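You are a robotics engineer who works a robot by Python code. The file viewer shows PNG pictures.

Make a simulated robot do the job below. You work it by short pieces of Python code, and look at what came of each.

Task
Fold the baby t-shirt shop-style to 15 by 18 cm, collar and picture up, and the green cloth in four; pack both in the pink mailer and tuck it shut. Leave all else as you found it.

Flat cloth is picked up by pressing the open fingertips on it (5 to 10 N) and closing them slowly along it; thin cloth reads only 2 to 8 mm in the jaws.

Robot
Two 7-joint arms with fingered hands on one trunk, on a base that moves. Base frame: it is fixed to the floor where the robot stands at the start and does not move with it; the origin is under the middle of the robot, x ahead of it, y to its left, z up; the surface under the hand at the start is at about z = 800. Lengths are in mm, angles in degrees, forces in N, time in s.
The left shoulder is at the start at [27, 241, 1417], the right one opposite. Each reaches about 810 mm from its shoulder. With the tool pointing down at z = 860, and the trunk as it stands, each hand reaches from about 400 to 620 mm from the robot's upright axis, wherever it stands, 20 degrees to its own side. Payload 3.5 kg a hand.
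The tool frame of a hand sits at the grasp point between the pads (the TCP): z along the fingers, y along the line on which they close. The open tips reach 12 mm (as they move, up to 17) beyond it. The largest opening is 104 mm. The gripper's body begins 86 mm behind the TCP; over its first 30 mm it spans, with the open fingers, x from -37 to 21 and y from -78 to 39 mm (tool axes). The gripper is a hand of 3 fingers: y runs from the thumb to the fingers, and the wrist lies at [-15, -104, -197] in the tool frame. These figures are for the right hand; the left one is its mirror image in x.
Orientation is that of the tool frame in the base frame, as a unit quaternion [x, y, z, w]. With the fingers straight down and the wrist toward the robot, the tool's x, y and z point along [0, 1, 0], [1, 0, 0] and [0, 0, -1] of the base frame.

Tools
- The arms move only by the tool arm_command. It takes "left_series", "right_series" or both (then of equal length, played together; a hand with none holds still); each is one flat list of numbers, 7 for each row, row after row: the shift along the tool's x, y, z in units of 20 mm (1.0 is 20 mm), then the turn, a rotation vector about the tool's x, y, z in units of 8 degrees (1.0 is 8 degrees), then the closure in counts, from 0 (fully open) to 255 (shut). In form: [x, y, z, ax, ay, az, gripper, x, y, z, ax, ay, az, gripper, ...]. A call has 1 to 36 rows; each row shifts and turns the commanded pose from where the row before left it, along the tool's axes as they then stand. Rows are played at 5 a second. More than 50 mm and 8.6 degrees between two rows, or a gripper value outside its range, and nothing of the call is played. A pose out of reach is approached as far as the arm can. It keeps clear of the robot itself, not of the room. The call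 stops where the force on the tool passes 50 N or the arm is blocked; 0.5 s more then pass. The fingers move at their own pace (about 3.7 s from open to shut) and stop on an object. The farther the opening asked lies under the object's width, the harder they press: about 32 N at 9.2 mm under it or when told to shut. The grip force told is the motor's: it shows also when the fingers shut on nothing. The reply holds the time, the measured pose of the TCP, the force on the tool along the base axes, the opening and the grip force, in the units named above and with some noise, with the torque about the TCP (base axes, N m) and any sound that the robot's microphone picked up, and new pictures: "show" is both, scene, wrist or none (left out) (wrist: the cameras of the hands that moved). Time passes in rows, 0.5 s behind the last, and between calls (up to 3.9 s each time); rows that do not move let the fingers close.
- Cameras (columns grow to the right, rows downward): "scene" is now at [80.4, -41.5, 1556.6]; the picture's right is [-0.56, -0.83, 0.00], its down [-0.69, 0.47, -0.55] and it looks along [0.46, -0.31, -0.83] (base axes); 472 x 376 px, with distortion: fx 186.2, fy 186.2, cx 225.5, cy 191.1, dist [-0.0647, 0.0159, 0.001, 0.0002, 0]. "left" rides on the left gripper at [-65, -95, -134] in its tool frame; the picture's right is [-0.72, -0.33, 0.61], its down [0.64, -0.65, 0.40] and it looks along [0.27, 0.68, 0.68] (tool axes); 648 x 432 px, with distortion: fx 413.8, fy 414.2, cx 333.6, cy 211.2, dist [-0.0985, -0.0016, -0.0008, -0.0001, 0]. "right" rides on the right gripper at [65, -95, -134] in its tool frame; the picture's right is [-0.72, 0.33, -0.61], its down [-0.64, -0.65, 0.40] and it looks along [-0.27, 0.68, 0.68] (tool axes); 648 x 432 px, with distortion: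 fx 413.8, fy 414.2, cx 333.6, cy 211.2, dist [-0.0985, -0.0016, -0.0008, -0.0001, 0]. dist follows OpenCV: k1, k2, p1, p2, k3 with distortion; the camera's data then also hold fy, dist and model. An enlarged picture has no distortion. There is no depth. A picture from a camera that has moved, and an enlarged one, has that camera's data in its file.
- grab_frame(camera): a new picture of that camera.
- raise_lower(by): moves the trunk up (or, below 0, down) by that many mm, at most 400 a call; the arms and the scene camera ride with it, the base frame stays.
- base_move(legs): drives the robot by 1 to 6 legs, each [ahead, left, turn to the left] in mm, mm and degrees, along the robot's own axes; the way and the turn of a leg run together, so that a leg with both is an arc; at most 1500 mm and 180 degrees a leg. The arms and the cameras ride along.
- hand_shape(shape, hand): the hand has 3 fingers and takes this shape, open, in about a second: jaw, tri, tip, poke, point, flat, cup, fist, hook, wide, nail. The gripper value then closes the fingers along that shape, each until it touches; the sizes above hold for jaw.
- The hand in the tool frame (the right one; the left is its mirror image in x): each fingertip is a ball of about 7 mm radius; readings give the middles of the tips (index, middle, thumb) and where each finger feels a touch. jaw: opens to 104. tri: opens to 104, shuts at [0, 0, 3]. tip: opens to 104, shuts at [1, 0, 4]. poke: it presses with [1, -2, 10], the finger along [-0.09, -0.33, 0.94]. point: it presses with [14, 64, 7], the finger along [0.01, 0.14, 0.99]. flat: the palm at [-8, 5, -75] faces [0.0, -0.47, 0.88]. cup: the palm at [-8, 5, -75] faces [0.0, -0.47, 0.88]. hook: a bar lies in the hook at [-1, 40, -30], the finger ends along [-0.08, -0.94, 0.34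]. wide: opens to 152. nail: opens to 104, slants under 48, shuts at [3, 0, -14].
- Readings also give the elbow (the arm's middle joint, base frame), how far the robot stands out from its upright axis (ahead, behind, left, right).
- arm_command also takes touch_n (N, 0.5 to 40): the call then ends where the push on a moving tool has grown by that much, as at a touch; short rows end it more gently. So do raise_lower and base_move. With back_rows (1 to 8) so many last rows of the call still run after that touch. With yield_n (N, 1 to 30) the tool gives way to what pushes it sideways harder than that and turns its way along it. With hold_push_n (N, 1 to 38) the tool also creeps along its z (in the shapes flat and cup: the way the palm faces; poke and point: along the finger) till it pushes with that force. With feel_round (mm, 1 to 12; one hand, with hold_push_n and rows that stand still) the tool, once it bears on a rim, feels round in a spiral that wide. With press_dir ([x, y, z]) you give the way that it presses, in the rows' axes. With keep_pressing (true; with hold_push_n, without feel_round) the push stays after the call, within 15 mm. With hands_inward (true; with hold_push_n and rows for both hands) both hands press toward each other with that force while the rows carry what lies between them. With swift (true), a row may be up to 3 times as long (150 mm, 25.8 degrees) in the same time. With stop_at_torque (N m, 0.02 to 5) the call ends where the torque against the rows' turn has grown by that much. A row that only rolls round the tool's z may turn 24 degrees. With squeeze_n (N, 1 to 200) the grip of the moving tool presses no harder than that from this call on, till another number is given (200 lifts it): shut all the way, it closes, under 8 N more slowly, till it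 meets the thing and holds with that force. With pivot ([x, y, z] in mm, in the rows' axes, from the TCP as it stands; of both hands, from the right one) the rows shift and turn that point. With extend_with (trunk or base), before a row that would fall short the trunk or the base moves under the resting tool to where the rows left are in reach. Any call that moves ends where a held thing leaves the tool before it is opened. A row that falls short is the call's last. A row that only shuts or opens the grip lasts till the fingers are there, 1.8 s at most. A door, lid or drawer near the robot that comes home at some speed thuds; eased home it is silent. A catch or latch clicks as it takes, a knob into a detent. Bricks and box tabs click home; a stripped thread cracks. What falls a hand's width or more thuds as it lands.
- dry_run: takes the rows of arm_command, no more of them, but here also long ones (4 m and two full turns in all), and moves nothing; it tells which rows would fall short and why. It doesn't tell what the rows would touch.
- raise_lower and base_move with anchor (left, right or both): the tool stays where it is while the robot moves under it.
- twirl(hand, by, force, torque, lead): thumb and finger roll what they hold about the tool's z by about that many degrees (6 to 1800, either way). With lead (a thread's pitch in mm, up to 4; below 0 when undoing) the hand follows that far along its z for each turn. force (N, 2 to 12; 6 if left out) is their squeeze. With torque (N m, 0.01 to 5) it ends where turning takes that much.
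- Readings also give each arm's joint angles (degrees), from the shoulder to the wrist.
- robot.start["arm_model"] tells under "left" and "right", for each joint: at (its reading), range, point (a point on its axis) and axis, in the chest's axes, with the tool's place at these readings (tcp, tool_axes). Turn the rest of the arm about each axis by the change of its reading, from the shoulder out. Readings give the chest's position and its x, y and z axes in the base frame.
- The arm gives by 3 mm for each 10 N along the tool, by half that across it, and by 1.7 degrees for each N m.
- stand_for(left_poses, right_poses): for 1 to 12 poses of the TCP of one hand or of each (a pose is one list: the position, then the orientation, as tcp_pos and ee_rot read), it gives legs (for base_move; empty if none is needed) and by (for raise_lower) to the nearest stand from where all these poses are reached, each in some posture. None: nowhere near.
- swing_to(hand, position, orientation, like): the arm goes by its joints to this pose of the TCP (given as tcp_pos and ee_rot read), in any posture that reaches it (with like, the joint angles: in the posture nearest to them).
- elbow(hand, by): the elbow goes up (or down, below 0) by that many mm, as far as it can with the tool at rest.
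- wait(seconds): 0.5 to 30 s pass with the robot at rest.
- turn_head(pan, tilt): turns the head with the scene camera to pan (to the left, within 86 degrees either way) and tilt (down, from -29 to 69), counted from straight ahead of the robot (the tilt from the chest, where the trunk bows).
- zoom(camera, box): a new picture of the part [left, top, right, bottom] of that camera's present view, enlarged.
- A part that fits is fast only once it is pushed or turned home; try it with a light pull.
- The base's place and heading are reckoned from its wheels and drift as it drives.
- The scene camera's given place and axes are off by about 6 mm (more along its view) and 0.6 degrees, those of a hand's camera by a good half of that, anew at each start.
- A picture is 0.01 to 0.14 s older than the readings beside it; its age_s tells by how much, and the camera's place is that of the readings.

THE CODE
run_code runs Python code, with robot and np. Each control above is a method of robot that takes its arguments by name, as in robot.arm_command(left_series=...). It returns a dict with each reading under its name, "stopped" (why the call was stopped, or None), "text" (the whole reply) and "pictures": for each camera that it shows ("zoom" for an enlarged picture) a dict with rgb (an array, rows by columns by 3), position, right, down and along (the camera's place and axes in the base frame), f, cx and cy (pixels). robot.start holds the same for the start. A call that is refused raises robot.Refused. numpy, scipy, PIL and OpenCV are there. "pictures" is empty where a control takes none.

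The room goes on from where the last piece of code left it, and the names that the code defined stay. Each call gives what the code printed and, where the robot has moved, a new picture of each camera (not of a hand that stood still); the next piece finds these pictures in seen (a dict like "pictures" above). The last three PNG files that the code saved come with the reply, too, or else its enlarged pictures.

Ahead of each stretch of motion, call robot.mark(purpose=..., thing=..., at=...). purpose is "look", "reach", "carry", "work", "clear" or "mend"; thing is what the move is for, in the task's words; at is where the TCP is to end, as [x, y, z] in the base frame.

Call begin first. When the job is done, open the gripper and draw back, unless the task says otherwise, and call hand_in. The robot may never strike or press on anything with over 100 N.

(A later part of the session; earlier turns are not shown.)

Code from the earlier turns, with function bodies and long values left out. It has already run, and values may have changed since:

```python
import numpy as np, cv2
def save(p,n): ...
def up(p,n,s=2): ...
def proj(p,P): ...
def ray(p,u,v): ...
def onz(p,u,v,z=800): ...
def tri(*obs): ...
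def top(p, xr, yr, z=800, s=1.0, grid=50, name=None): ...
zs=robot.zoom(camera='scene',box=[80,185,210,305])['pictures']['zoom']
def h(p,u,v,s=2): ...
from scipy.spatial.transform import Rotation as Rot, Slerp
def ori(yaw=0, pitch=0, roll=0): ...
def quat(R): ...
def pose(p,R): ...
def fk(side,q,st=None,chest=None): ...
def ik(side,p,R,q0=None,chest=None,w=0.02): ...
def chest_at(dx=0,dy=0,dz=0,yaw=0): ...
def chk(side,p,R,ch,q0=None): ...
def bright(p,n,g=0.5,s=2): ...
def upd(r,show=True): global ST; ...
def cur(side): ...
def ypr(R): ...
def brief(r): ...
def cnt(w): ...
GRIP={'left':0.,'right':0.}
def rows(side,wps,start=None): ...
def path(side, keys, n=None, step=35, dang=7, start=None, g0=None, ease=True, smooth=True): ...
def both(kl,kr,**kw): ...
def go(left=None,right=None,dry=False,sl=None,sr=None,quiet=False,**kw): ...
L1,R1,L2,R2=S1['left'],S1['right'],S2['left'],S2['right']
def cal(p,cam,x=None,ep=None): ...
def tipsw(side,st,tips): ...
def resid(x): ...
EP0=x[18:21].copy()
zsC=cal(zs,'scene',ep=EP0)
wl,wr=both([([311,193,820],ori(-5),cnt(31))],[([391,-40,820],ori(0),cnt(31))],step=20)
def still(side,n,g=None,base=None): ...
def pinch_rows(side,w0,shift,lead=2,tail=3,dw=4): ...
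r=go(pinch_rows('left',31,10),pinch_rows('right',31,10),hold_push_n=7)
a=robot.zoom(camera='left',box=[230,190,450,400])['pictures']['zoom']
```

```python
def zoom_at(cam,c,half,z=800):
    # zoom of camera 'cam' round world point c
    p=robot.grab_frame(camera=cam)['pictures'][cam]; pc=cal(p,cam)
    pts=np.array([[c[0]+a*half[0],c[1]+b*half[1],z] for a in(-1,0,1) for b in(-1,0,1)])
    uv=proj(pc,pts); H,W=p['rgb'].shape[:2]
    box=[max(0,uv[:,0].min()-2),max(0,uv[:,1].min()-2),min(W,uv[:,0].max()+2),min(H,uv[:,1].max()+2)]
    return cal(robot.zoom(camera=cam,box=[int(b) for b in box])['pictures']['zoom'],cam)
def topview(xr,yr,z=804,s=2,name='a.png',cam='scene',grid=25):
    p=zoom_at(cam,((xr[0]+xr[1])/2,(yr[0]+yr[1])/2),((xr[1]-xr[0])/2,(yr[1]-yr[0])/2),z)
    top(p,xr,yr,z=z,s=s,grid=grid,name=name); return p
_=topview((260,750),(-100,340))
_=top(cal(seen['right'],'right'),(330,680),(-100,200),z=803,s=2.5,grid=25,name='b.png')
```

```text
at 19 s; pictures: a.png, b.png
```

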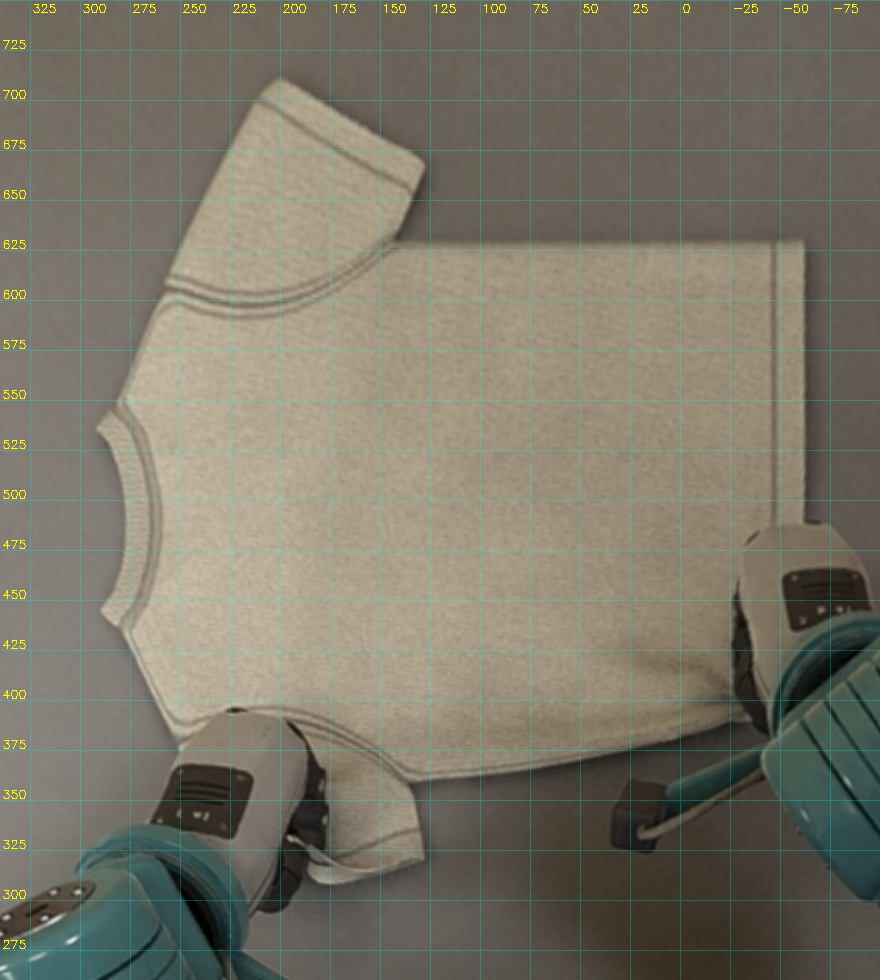

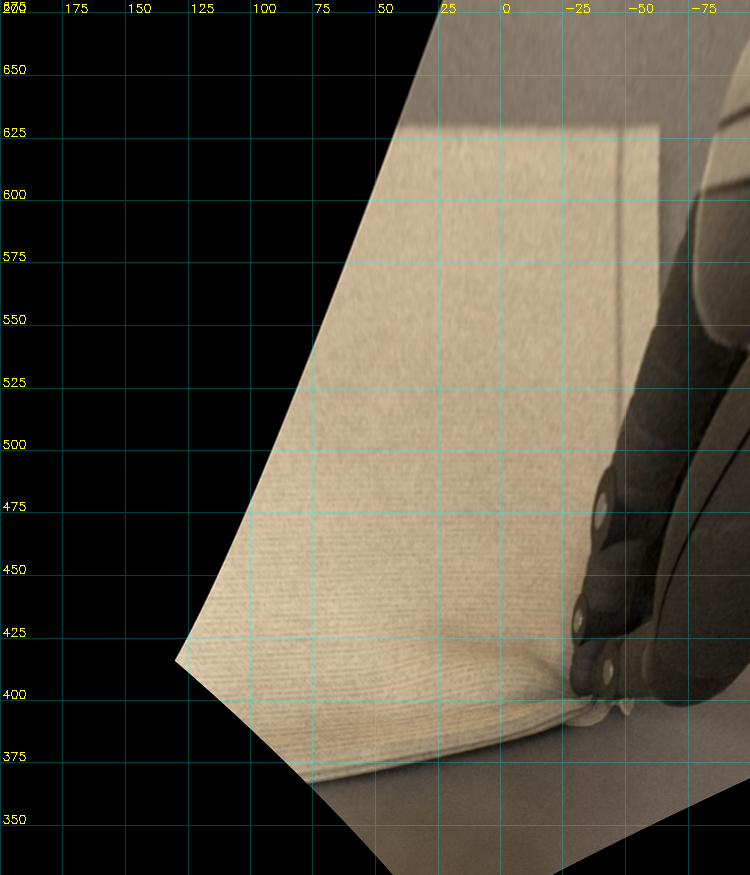

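```python
def arc(side,pend,H,Rend,n,g=255,start=None):
    p0,R0=start if start is not None else cur(side); pend=np.array(pend,float); sl=Slerp([0,1],Rot.from_matrix([R0,Rend])); out=[]
    for i in range(1,n+1):
        s=i/n; s=0.6*s+0.4*(0.5-0.5*np.cos(np.pi*s)); a=np.pi*s
        u=0.75*(1-np.cos(a))/2+0.25*s
        p=p0+(pend-p0)*u; p[2]+=H*np.sin(a)
        out.append((p,sl(s).as_matrix(),g))
    return out
wl=arc('left',[511,190,824],72,ori(-3,-22),15); wr=arc('right',[438,-39,824],20,ori(0,-33),15)
go(wl,wr,dry=True)
robot.mark(purpose='work',thing='baby t-shirt, fold near side',at=[511,190,824])
r=go(wl,wr)
_=topview((300,750),(-100,340))
```

```text
every row is in reach
left fingertips at the last pose, as now bent (base frame): [[517.0, 184.0, 814.0], [517.0, 202.0, 814.0], [510.0, 193.0, 820.0]]
right fingertips at the last pose, as now bent (base frame): [[440.0, -34.0, 816.0], [443.0, -51.0, 814.0], [441.0, -40.0, 820.0]]
t 23.4 stopped: None
  left [511.1, 191.5, 819.8] ypr [-2.9, -22.4, 0.2] F [-0.4, -0.3, 2.1] w 2.2 gf 32.1 q [39, 17, -48, 75, 28, -78, 36] elb [261.0, 366.0, 1064.0]
  right [438.2, -39.9, 820.1] ypr [-0.1, -33.3, 0.1] F [-1.1, 2.9, -2.7] w 0.9 gf 31.8 q [32, 12, -43, 82, 25, -93, 40] elb [235.0, -224.0, 1040.0]
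  > left joints allow a turn about the tool's z of: [70.0, -70.0]
  > right joints allow a turn about the tool's z of: [70.0, -90.0]
at 24 s; pictures: scene, right, left, a.png
```

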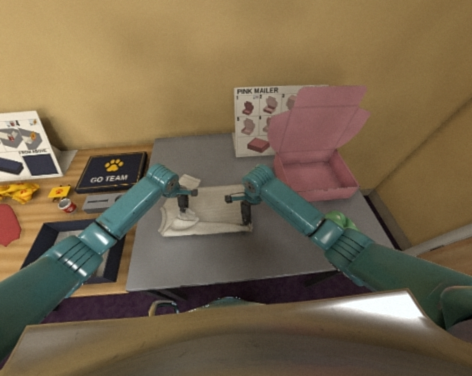

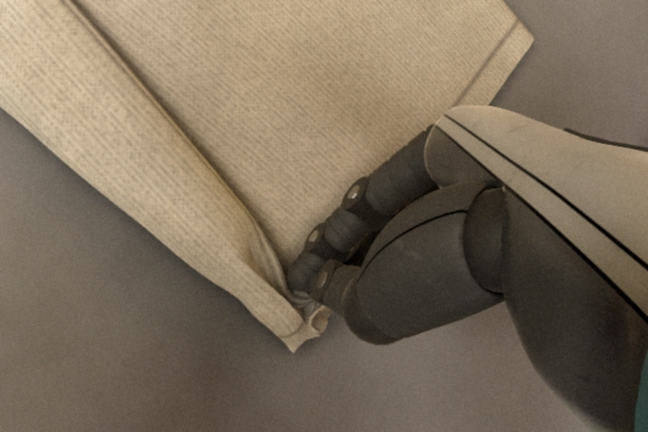

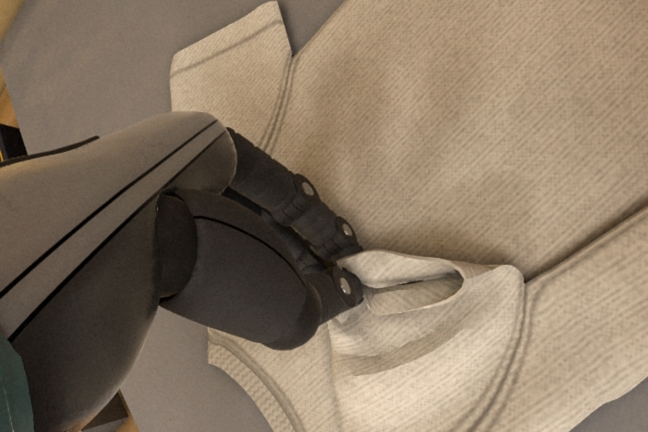

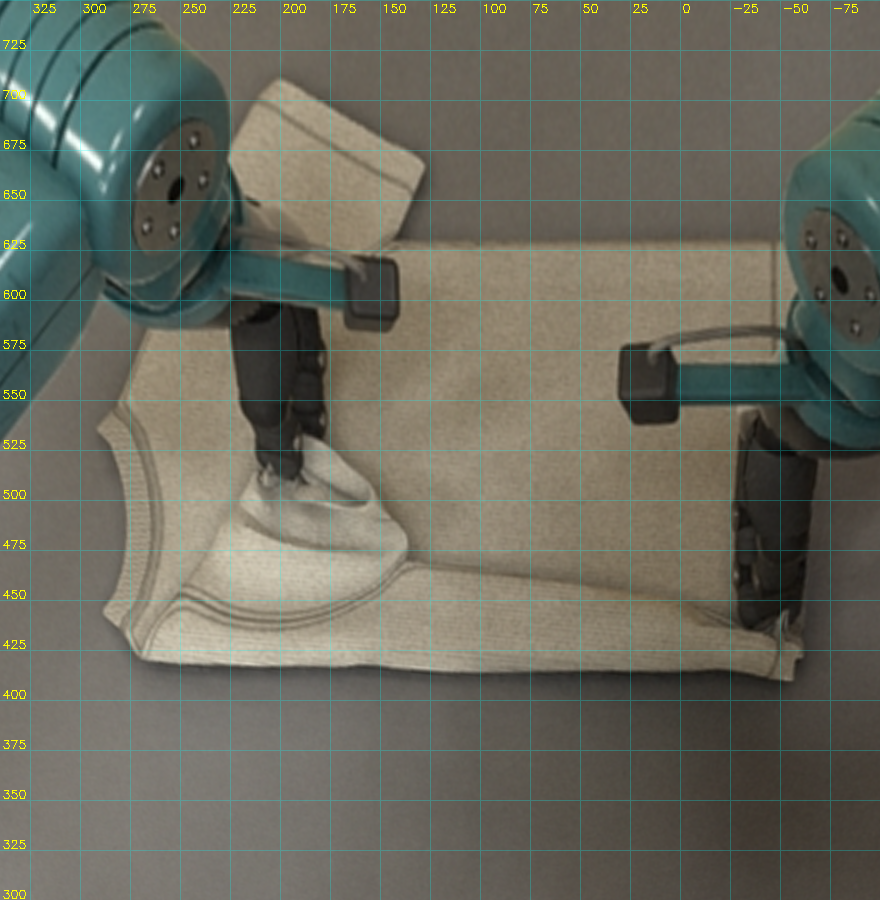

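```python
robot.mark(purpose='clear',thing='baby t-shirt, near side',at=[530,191,826])
wl=[([514,191,821],ori(-3,-22),255),([517,191,822],ori(-3,-22),255),([519,191,822],ori(-3,-20),cnt(14)),([522,191,823],ori(-3,-17),cnt(18)),([525,191,823],ori(-3,-14),cnt(22)),([528,191,823],ori(-3,-11),cnt(26)),([531,191,823],ori(-3,-8),cnt(26))]
wr=[([442,-40,821],ori(0,-33),255),([446,-40,822],ori(0,-33),255),([448,-40,822],ori(0,-29),cnt(14)),([451,-40,823],ori(0,-24),cnt(18)),([454,-40,823],ori(0,-19),cnt(22)),([457,-40,823],ori(0,-14),cnt(26)),([460,-40,823],ori(0,-9),cnt(26))]
r=go(wl,wr)
_=topview((350,750),(-100,340))
```

```text
t 25.4 stopped: None
  left [530.4, 191.5, 822.5] ypr [-2.7, -8.2, 0.2] F [0.0, -0.4, 0.7] w 25.5 gf 0.0 q [34, 20, -49, 84, 16, -69, 42] elb [237.0, 383.0, 1052.0]
  right [459.3, -39.8, 823.4] ypr [-0.2, -8.9, 0.2] F [-0.4, 0.7, -0.9] w 24.9 gf 0.1 q [23, 18, -48, 98, 6, -79, 49] elb [190.0, -254.0, 1023.0]
  > left joints allow a turn about the tool's z of: [90.0, -90.0]
  > right joints allow a turn about the tool's z of: [70.0, -130.0]
at 25 s; pictures: scene, right, left, a.png
```

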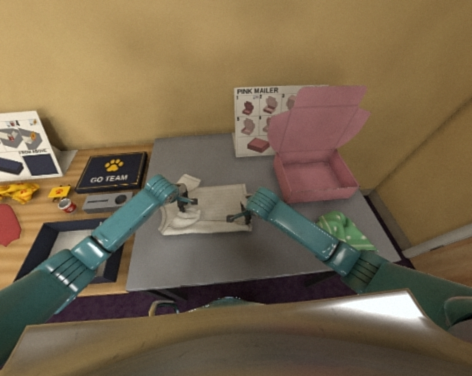

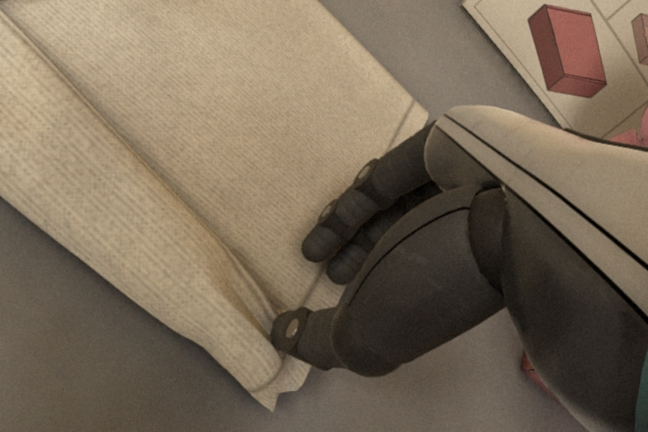

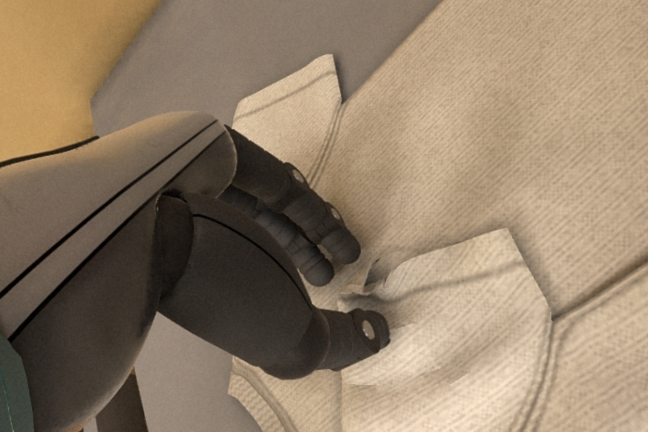

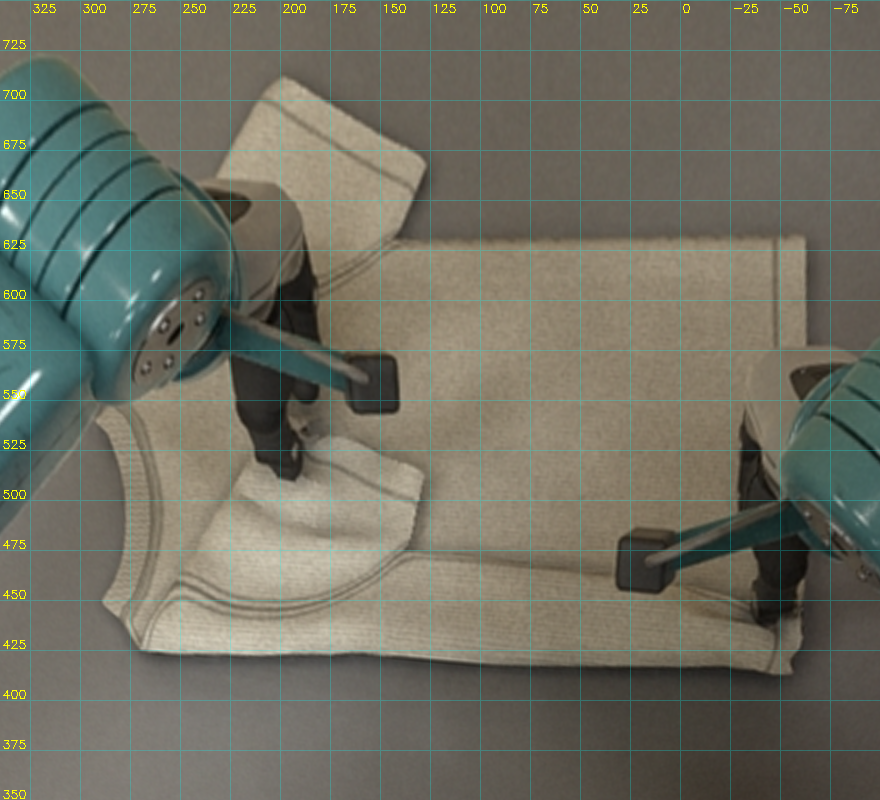

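```python
a=robot.zoom(camera='right',box=[170,230,390,430])['pictures']['zoom']; up(a,'a.png',1.5)
a=robot.zoom(camera='left',box=[290,210,510,400])['pictures']['zoom']; up(a,'b.png',1.5)
a=robot.zoom(camera='scene',box=[215,195,275,243])['pictures']['zoom']; up(a,'c.png',1.5)
```

```text
at 25 s; pictures: a.png, b.png, c.png
```

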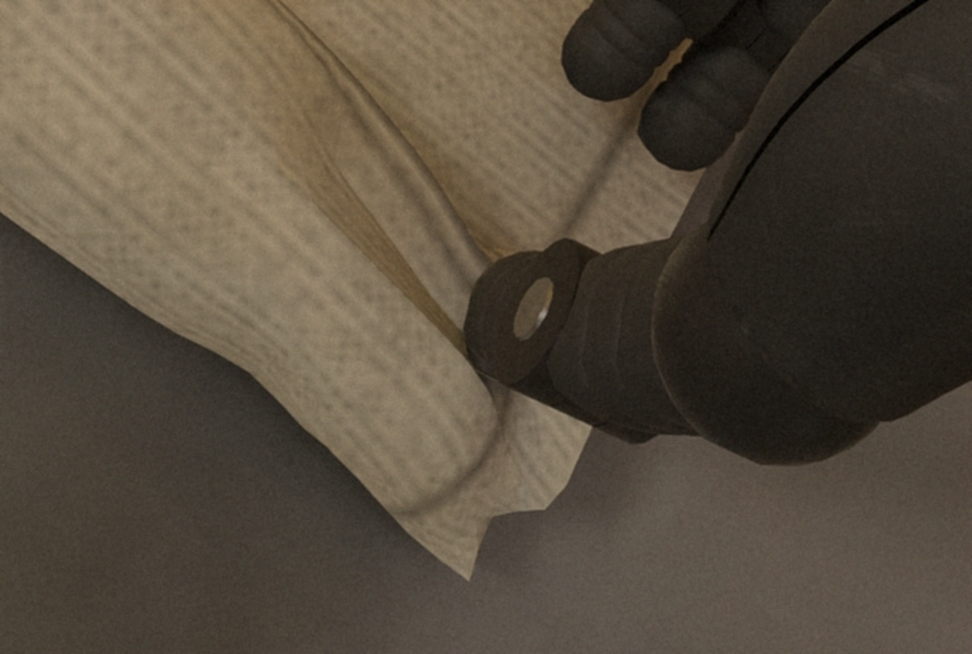

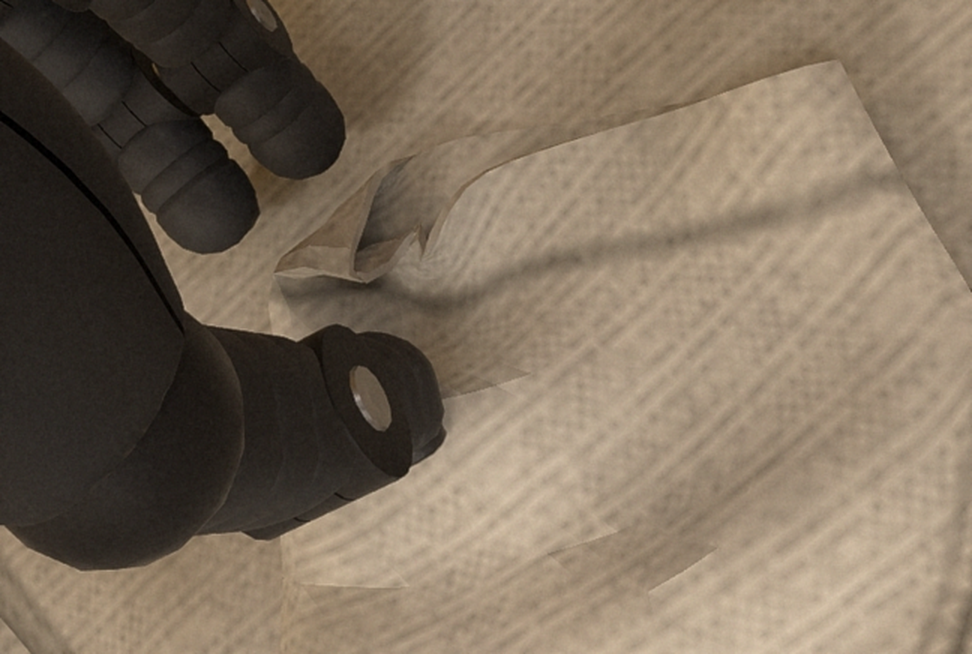

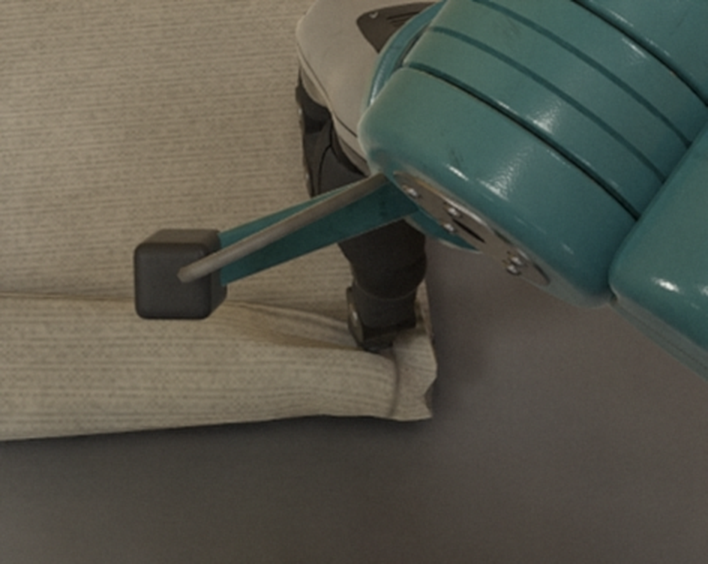

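```python
robot.mark(purpose='reach',thing='baby t-shirt, far cuff and hem corner',at=[697,194,905])
kl=[([545,193,822],ori(-2,2),cnt(26)),([562,195,822],ori(-1,8),cnt(26)),([582,196,824],ori(0,8),cnt(26))]
kr=[([474,-42,821],ori(0,2),cnt(26)),([490,-43,821],ori(0,8),cnt(26)),([508,-43,823],ori(0,8),cnt(26))]
wl=path('left',kl,n=5,ease=False); wr=path('right',kr,n=5,ease=False)
wl+=path('left',[([620,196,860],ori(2,6),cnt(26)),([695,195,905],ori(5,0),cnt(26))],n=6,start=wl[-1][:2],g0=cnt(26))
wr+=path('right',[([545,-43,860],ori(0,6),cnt(24)),([620,-42,905],ori(0,0),cnt(23))],n=6,start=wr[-1][:2],g0=cnt(26))
go(wl,wr,dry=True)
r=go(wl,wr)
_=topview((350,750),(-100,340))
```

```text
every row is in reach
left fingertips at the last pose, as now bent (base frame): [[716.0, 190.0, 902.0], [715.0, 207.0, 902.0], [675.0, 193.0, 902.0]]
right fingertips at the last pose, as now bent (base frame): [[640.0, -36.0, 900.0], [640.0, -53.0, 900.0], [599.0, -42.0, 901.0]]
t 28.3 stopped: None
  left [696.0, 195.2, 905.4] ypr [4.9, 0.4, -0.1] F [-0.1, -0.1, 0.5] w 25.5 gf 0.1 q [58, 5, -44, 46, 15, -57, 37] elb [331.0, 306.0, 1131.0]
  right [620.0, -41.6, 904.6] ypr [0.1, -0.1, 0.1] F [-0.4, 0.0, 0.0] w 22.9 gf 0.0 q [45, 10, -43, 74, 11, -70, 40] elb [286.0, -215.0, 1079.0]
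  > left joints allow a turn about the tool's z of: [40.0, -30.0]
  > right joints allow a turn about the tool's z of: [70.0, -80.0]
at 28 s; pictures: scene, right, left, a.png
```

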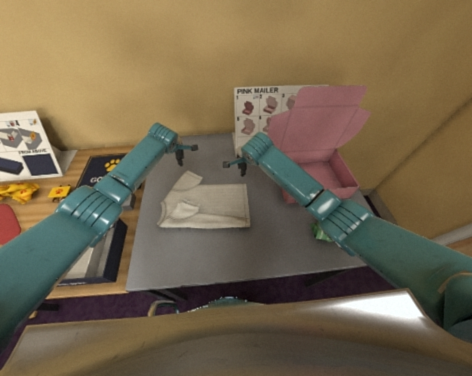

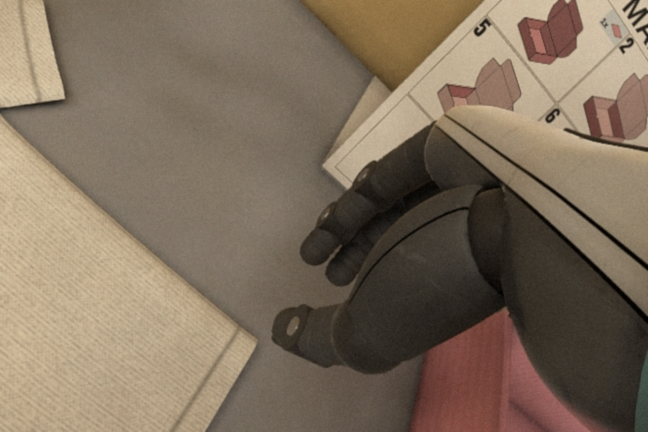

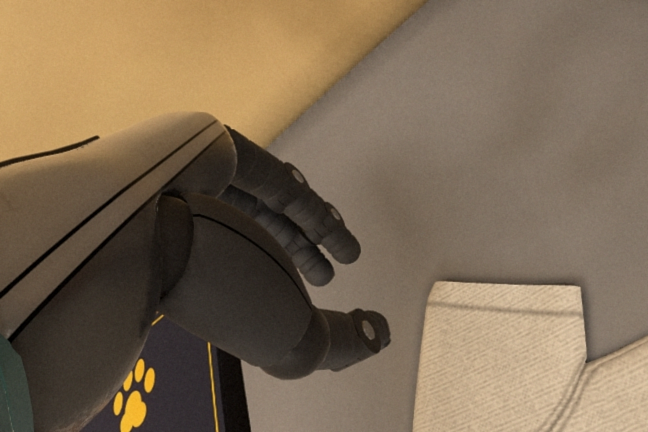

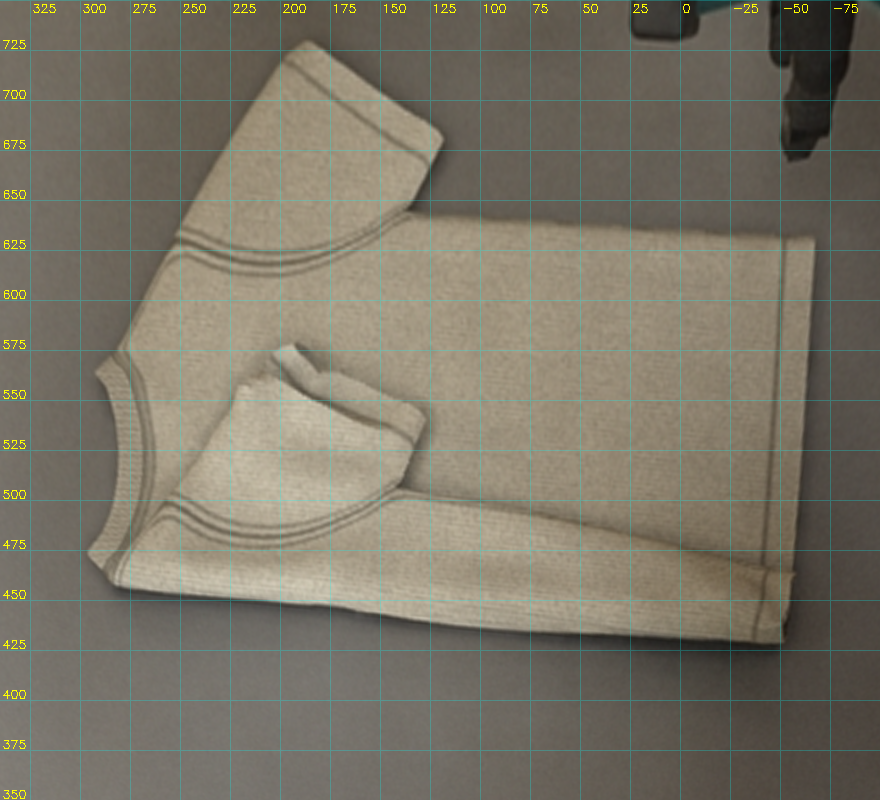

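```python
a=robot.zoom(camera='scene',box=[205,195,265,243])['pictures']['zoom']; up(a,'a.png',2)
a=robot.zoom(camera='scene',box=[150,185,220,241])['pictures']['zoom']; up(a,'b.png',2)
Lc,Rc=cal(seen['left'],'left'),cal(seen['right'],'right')
print('hem far',onz(Rc,257,340,803),'pit',onz(Rc,2,109,803),'cuff lo',onz(Rc,65,99,804))
print('cuff hi',onz(Lc,436,282,804),'cuff lo',onz(Lc,580,286,804),'pit',onz(Lc,587,361,803),'sh edge',onz(Lc,414,430,803))
```

```text
hem far [631.88169826 -66.25568229 803.        ] pit [649.09095587 134.38641955 803.        ] cuff lo [681.20654995 118.16954834 804.        ]
cuff hi [729.12388157 185.81202622 804.        ] cuff lo [680.36800982 116.84475034 804.        ] pit [646.70418469 135.30853046 803.        ] sh edge [656.12322853 237.75998579 803.        ]
at 28 s; pictures: a.png, b.png
```

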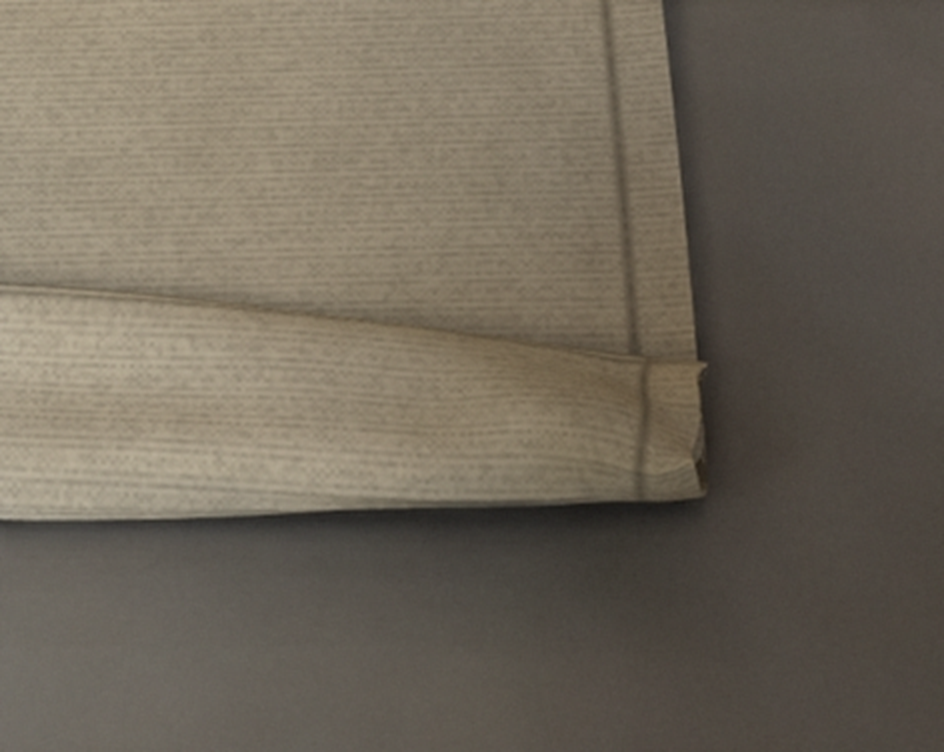

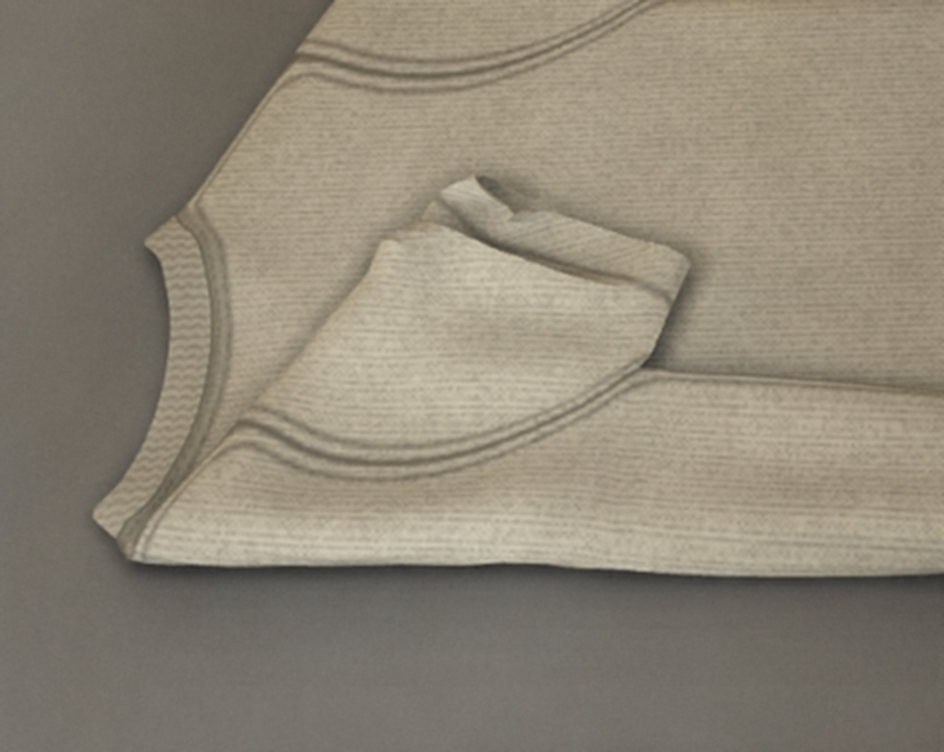

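```python
robot.mark(purpose='reach',thing='baby t-shirt, far cuff and hem corner',at=[709,182,813])
r=upd(robot.raise_lower(by=-68)); print(r['chest position'],r['chest axes'])
wl,wr=both([([709,182,817],ori(3),cnt(26))],[([623,-44,817],ori(-4),cnt(23))],n=3)
go(wl,wr,dry=True)
```

```text
t 29.7 stopped: None
  left [695.0, 195.1, 838.4] ypr [4.9, -0.0, 0.0] F [0.1, -0.7, 0.2] w 25.5 gf 0.1 q [52, 1, -25, 54, 2, -63, 28] elb [324.0, 289.0, 1031.0]
  right [619.6, -41.7, 837.6] ypr [0.1, 0.0, 0.2] F [-0.2, -0.1, 0.0] w 22.9 gf 0.1 q [38, 2, -28, 80, 0, -74, 28] elb [270.0, -181.0, 980.0]
[69.9, 58.2, 1226.0] [[0.9938, -0.0023, -0.1114], [0.0023, 1.0, 0.0], [0.1114, -0.0003, 0.9938]]
every row is in reach
left fingertips at the last pose, as now bent (base frame): [[730.0, 176.0, 812.0], [729.0, 193.0, 812.0], [689.0, 180.0, 813.0]]
right fingertips at the last pose, as now bent (base frame): [[642.0, -40.0, 812.0], [641.0, -57.0, 812.0], [603.0, -43.0, 813.0]]
at 30 s; pictures: scene, right, left
```

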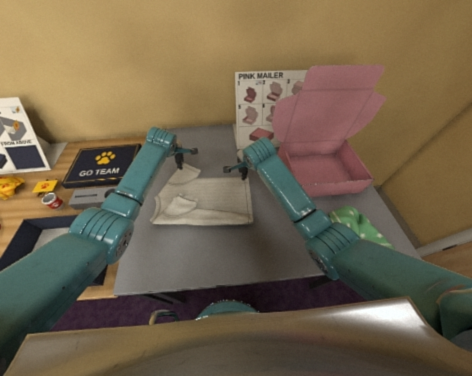

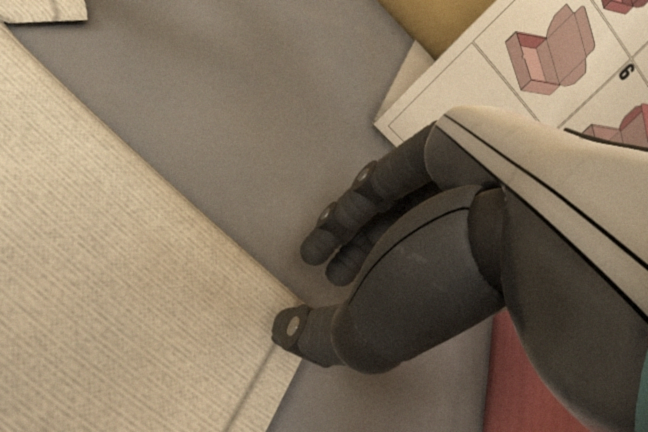

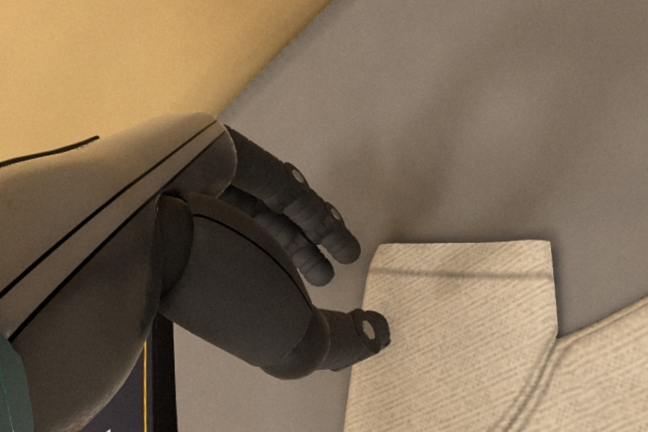

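```python
Lc=cal(seen['left'],'left'); print('cuff hi',onz(Lc,382,243,804),'cuff lo',onz(Lc,550,240,804))
wl,wr=both([([708,181,816],ori(3),cnt(26))],[([623,-44,816],ori(-4),cnt(23))],n=3)
r=go(wl,wr,quiet=True)
robot.mark(purpose='work',thing='baby t-shirt, pinch far side',at=[695,181,812])
r=go(pinch_rows('left',26,-12,lead=5,tail=4),pinch_rows('right',23,-11,lead=6,tail=4),hold_push_n=6,squeeze_n=14)
print(r['left_fingertips'],r['right_fingertips'])
a=robot.zoom(camera='right',box=[210,190,430,400])['pictures']['zoom']; save(a,'a.png')
a=robot.zoom(camera='left',box=[230,190,450,400])['pictures']['zoom']; save(a,'b.png')
_=topview((350,750),(-100,340),name='c.png')
```

```text
cuff hi [728.52586702 184.18062848 804.        ] cuff lo [679.92130484 116.91696832 804.        ]
t 33.9 stopped: None
  left [697.5, 180.8, 809.5] ypr [3.0, 0.6, -0.2] F [1.6, 0.1, 6.7] w 11.5 gf 14.4 q [53, -2, -26, 46, 1, -55, 28] elb [326.0, 277.0, 1035.0]
  right [612.9, -41.9, 813.4] ypr [-3.8, 0.1, -0.2] F [0.2, 0.8, 7.1] w 0.0 gf 13.5 q [38, 4, -34, 78, -2, -72, 37] elb [268.0, -189.0, 979.0]
  > left_touch: [[-10.3, 8.7, 9.8], -, -]
  > left joints allow a turn about the tool's z of: [40.0, -30.0]
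  > right joints allow a turn about the tool's z of: [70.0, -90.0]
[[-6.2, 8.6, 2.9], [9.5, 7.7, 1.7], [-1.5, -3.5, -1.5]] [[5.9, 4.4, 4.0], [-10.7, 4.0, 4.7], [-1.1, -7.5, 4.2]]
at 35 s; pictures: scene, right, left, a.png, b.png, c.png
```

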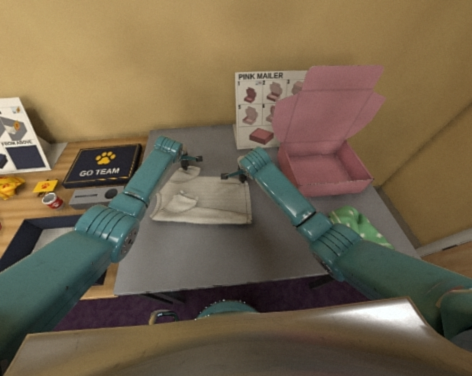

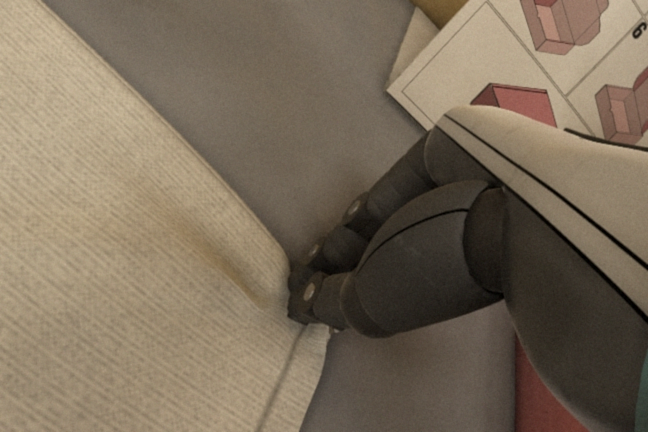

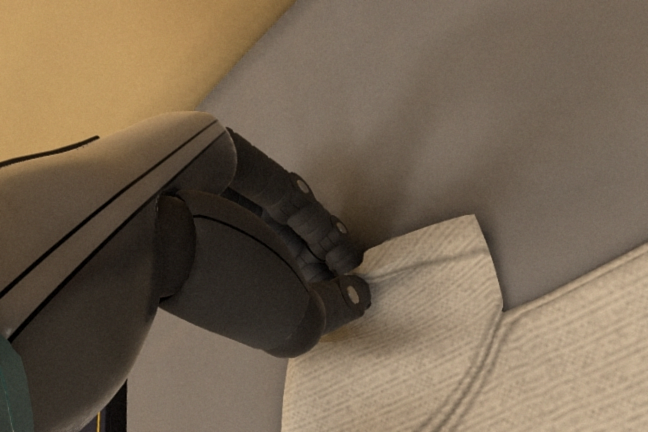

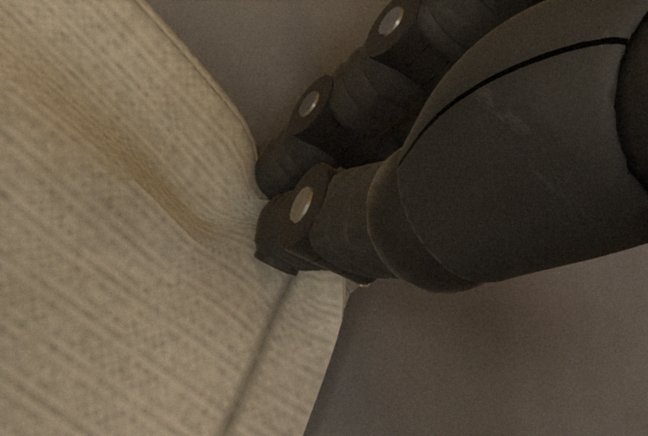

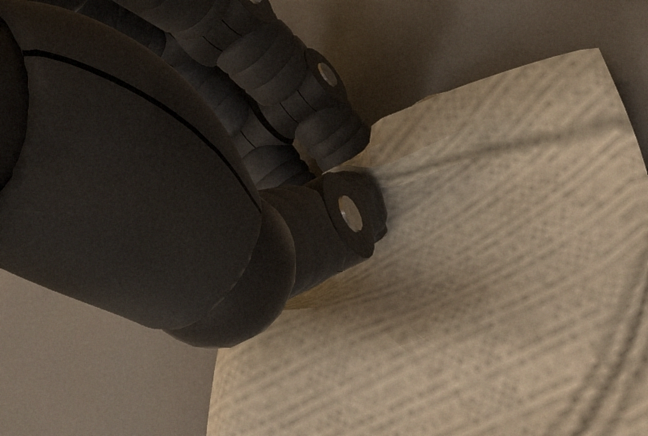

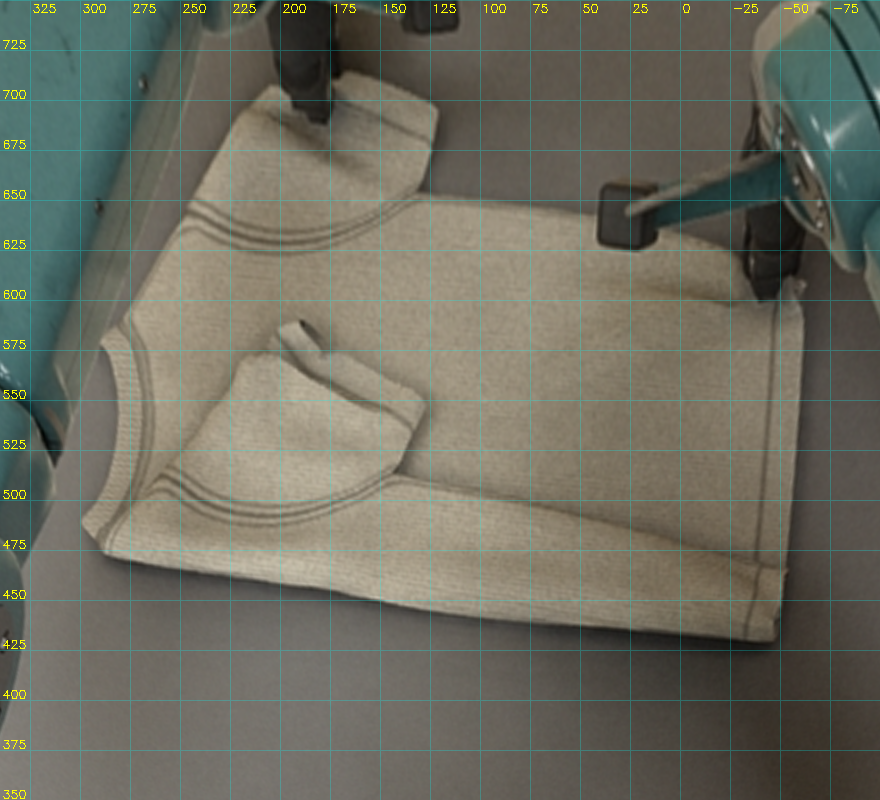

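```python
AL=arc('left',[516,202,830],66,ori(-5,30),15); AR=arc('right',[546,-34,826],24,ori(-6,32),15)
robot.mark(purpose='work',thing='baby t-shirt, fold far side',at=[516,202,826])
go(AL,AR,dry=True)
r=go(AL[:4],AR[:4])
print(r['left_fingertips'],r['right_fingertips'])
```

```text
every row is in reach
left fingertips at the last pose, as now bent (base frame): [[524.0, 194.0, 829.0], [523.0, 211.0, 829.0], [512.0, 200.0, 825.0]]
right fingertips at the last pose, as now bent (base frame): [[548.0, -32.0, 819.0], [549.0, -47.0, 819.0], [542.0, -36.0, 814.0]]
t 36.3 stopped: None
  left [669.7, 182.8, 851.6] ypr [1.1, 7.0, -0.4] F [0.5, -0.4, -0.3] w 3.6 gf 13.9 q [43, 6, -30, 73, 1, -64, 32] elb [291.0, 316.0, 998.0]
  right [602.3, -42.2, 826.4] ypr [-4.4, 7.2, -0.4] F [0.2, -0.7, 0.4] w 0.0 gf 14.0 q [36, 11, -42, 87, -4, -72, 48] elb [257.0, -220.0, 974.0]
  > left joints allow a turn about the tool's z of: [80.0, -70.0]
  > right joints allow a turn about the tool's z of: [90.0, -120.0]
[[-6.4, 8.4, 3.4], [11.0, 5.0, 1.8], [-1.7, -4.1, 1.0]] [[4.2, 1.0, 3.4], [-11.2, 3.0, 4.7], [-1.1, -7.5, 4.2]]
at 36 s; pictures: scene, right, left
```

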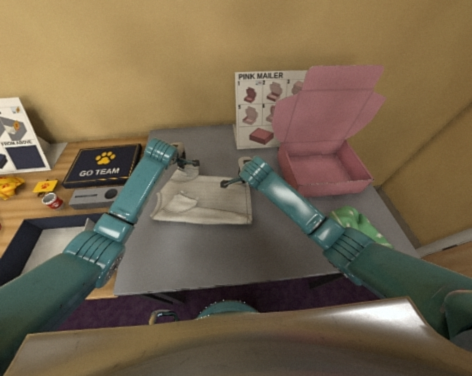

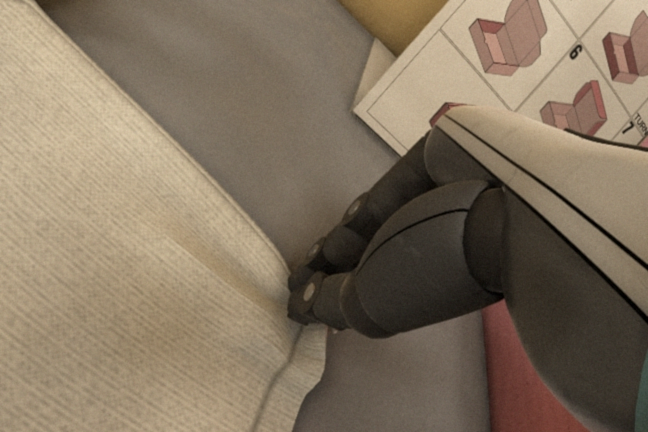

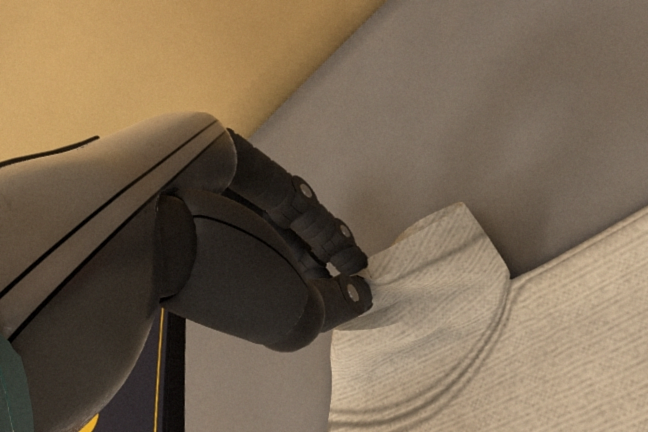

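```python
r=go(AL[4:],AR[4:])
print(r['left_fingertips'],r['right_fingertips'])
_=topview((350,750),(-100,340),name='c.png',z=808)
```

```text
t 39.4 stopped: None
  left [516.7, 201.5, 830.4] ypr [-5.0, 29.8, 0.1] F [0.4, -0.5, -1.1] w 3.6 gf 13.7 q [4, 22, -33, 113, -28, -45, 50] elb [105.0, 398.0, 938.0]
  right [546.5, -33.9, 825.4] ypr [-6.0, 32.1, 0.0] F [0.8, -1.6, 2.6] w 0.0 gf 14.3 q [18, 15, -50, 100, -44, -62, 71] elb [168.0, -239.0, 937.0]
  > left joints allow a turn about the tool's z of: [100.0, -30.0]
  > right joints allow a turn about the tool's z of: [40.0, -110.0]
[[-6.4, 8.4, 3.4], [11.0, 5.0, 1.8], [-1.7, -4.1, 1.0]] [[4.2, -0.2, 3.7], [-11.2, 3.0, 4.7], [-1.1, -7.5, 4.2]]
at 40 s; pictures: scene, right, left, c.png
```

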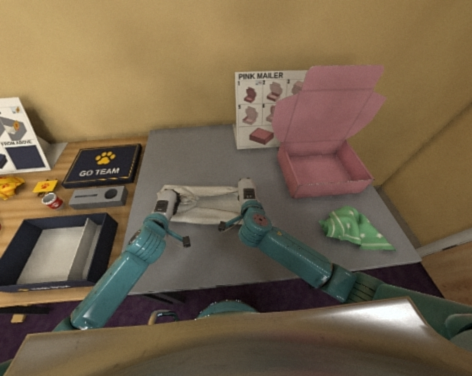

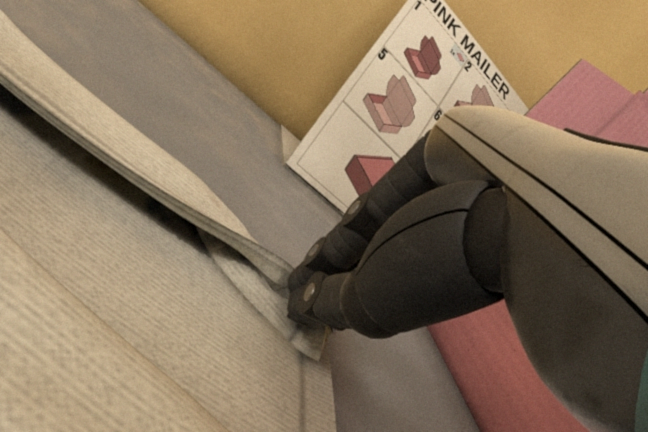

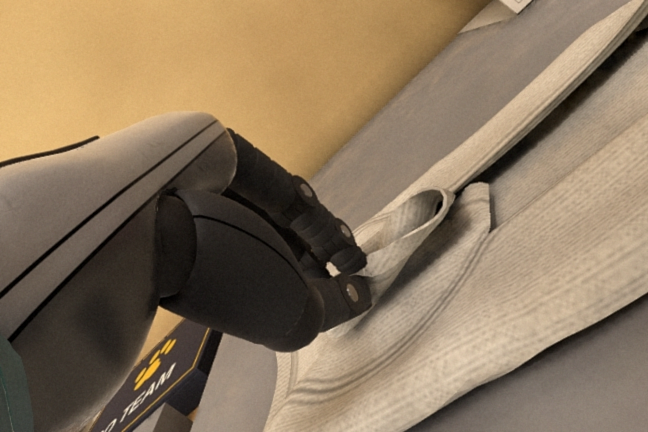

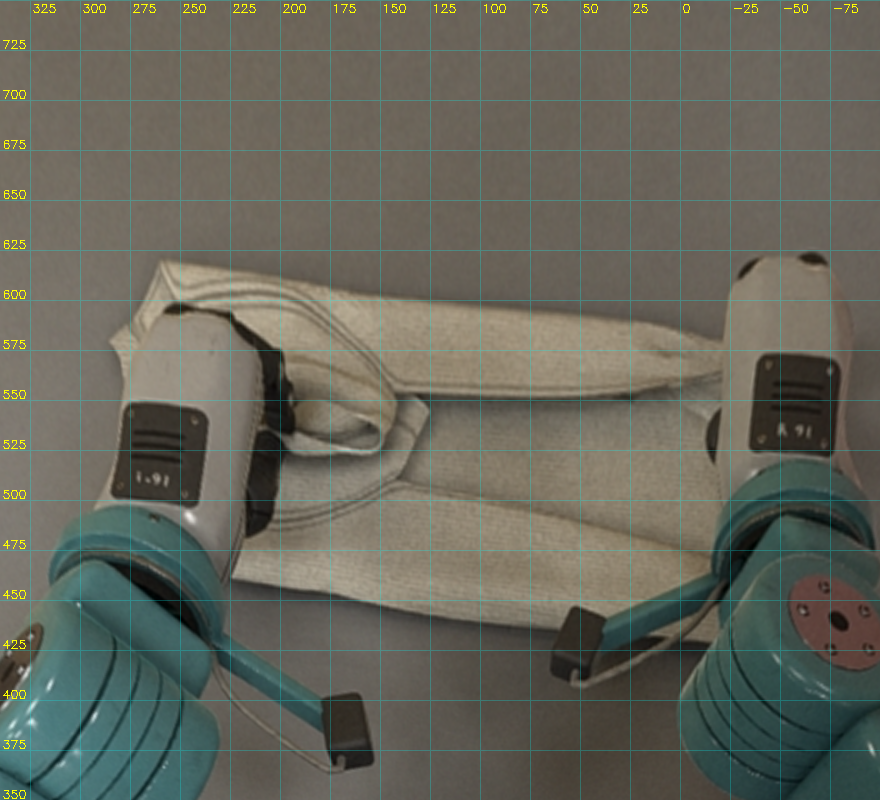

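```python
robot.mark(purpose='clear',thing='baby t-shirt, far side',at=[480,206,850])
U=np.array([0.9925,-0.122,0])
def rel(p0,spec,yaw): return [(np.array(p0)-U*d+[0,0,dz],ori(yaw,pt),g) for d,dz,pt,g in spec]
wl=rel([516.7,201.5,830],[(4,0,30,255),(7,0,28,255),(10,1,23,cnt(14)),(14,2,17,cnt(18)),(18,2,10,cnt(22)),(24,2,4,cnt(22)),(32,3,0,cnt(22)),(40,6,0,cnt(22)),(46,14,0,cnt(22)),(50,26,0,cnt(22))],-5)
wr=rel([546.5,-34,825.5],[(2,0,31,255),(4,0,29,255),(7,1,23,cnt(14)),(11,1,17,cnt(18)),(15,1,10,cnt(22)),(21,1,4,cnt(22)),(28,2,0,cnt(22)),(35,5,0,cnt(22)),(40,14,0,cnt(22)),(44,28,0,cnt(22))],-6)
r=go(wl,wr)
_=topview((350,750),(-100,340),name='c.png',z=808)
```

```text
t 41.9 stopped: None
  left [466.6, 208.1, 856.3] ypr [-4.9, -0.0, 0.0] F [0.3, -0.1, 0.0] w 20.1 gf 0.0 q [18, 24, -32, 123, 7, -87, 35] elb [170.0, 407.0, 952.0]
  right [502.3, -28.3, 853.8] ypr [-5.9, -0.0, 0.0] F [0.0, -0.1, -0.3] w 22.8 gf 0.0 q [30, 14, -45, 109, -3, -93, 51] elb [225.0, -233.0, 958.0]
  > left joints allow a turn about the tool's z of: [230.0, -60.0]
  > right joints allow a turn about the tool's z of: [50.0, -220.0]
at 42 s; pictures: scene, right, left, c.png
```

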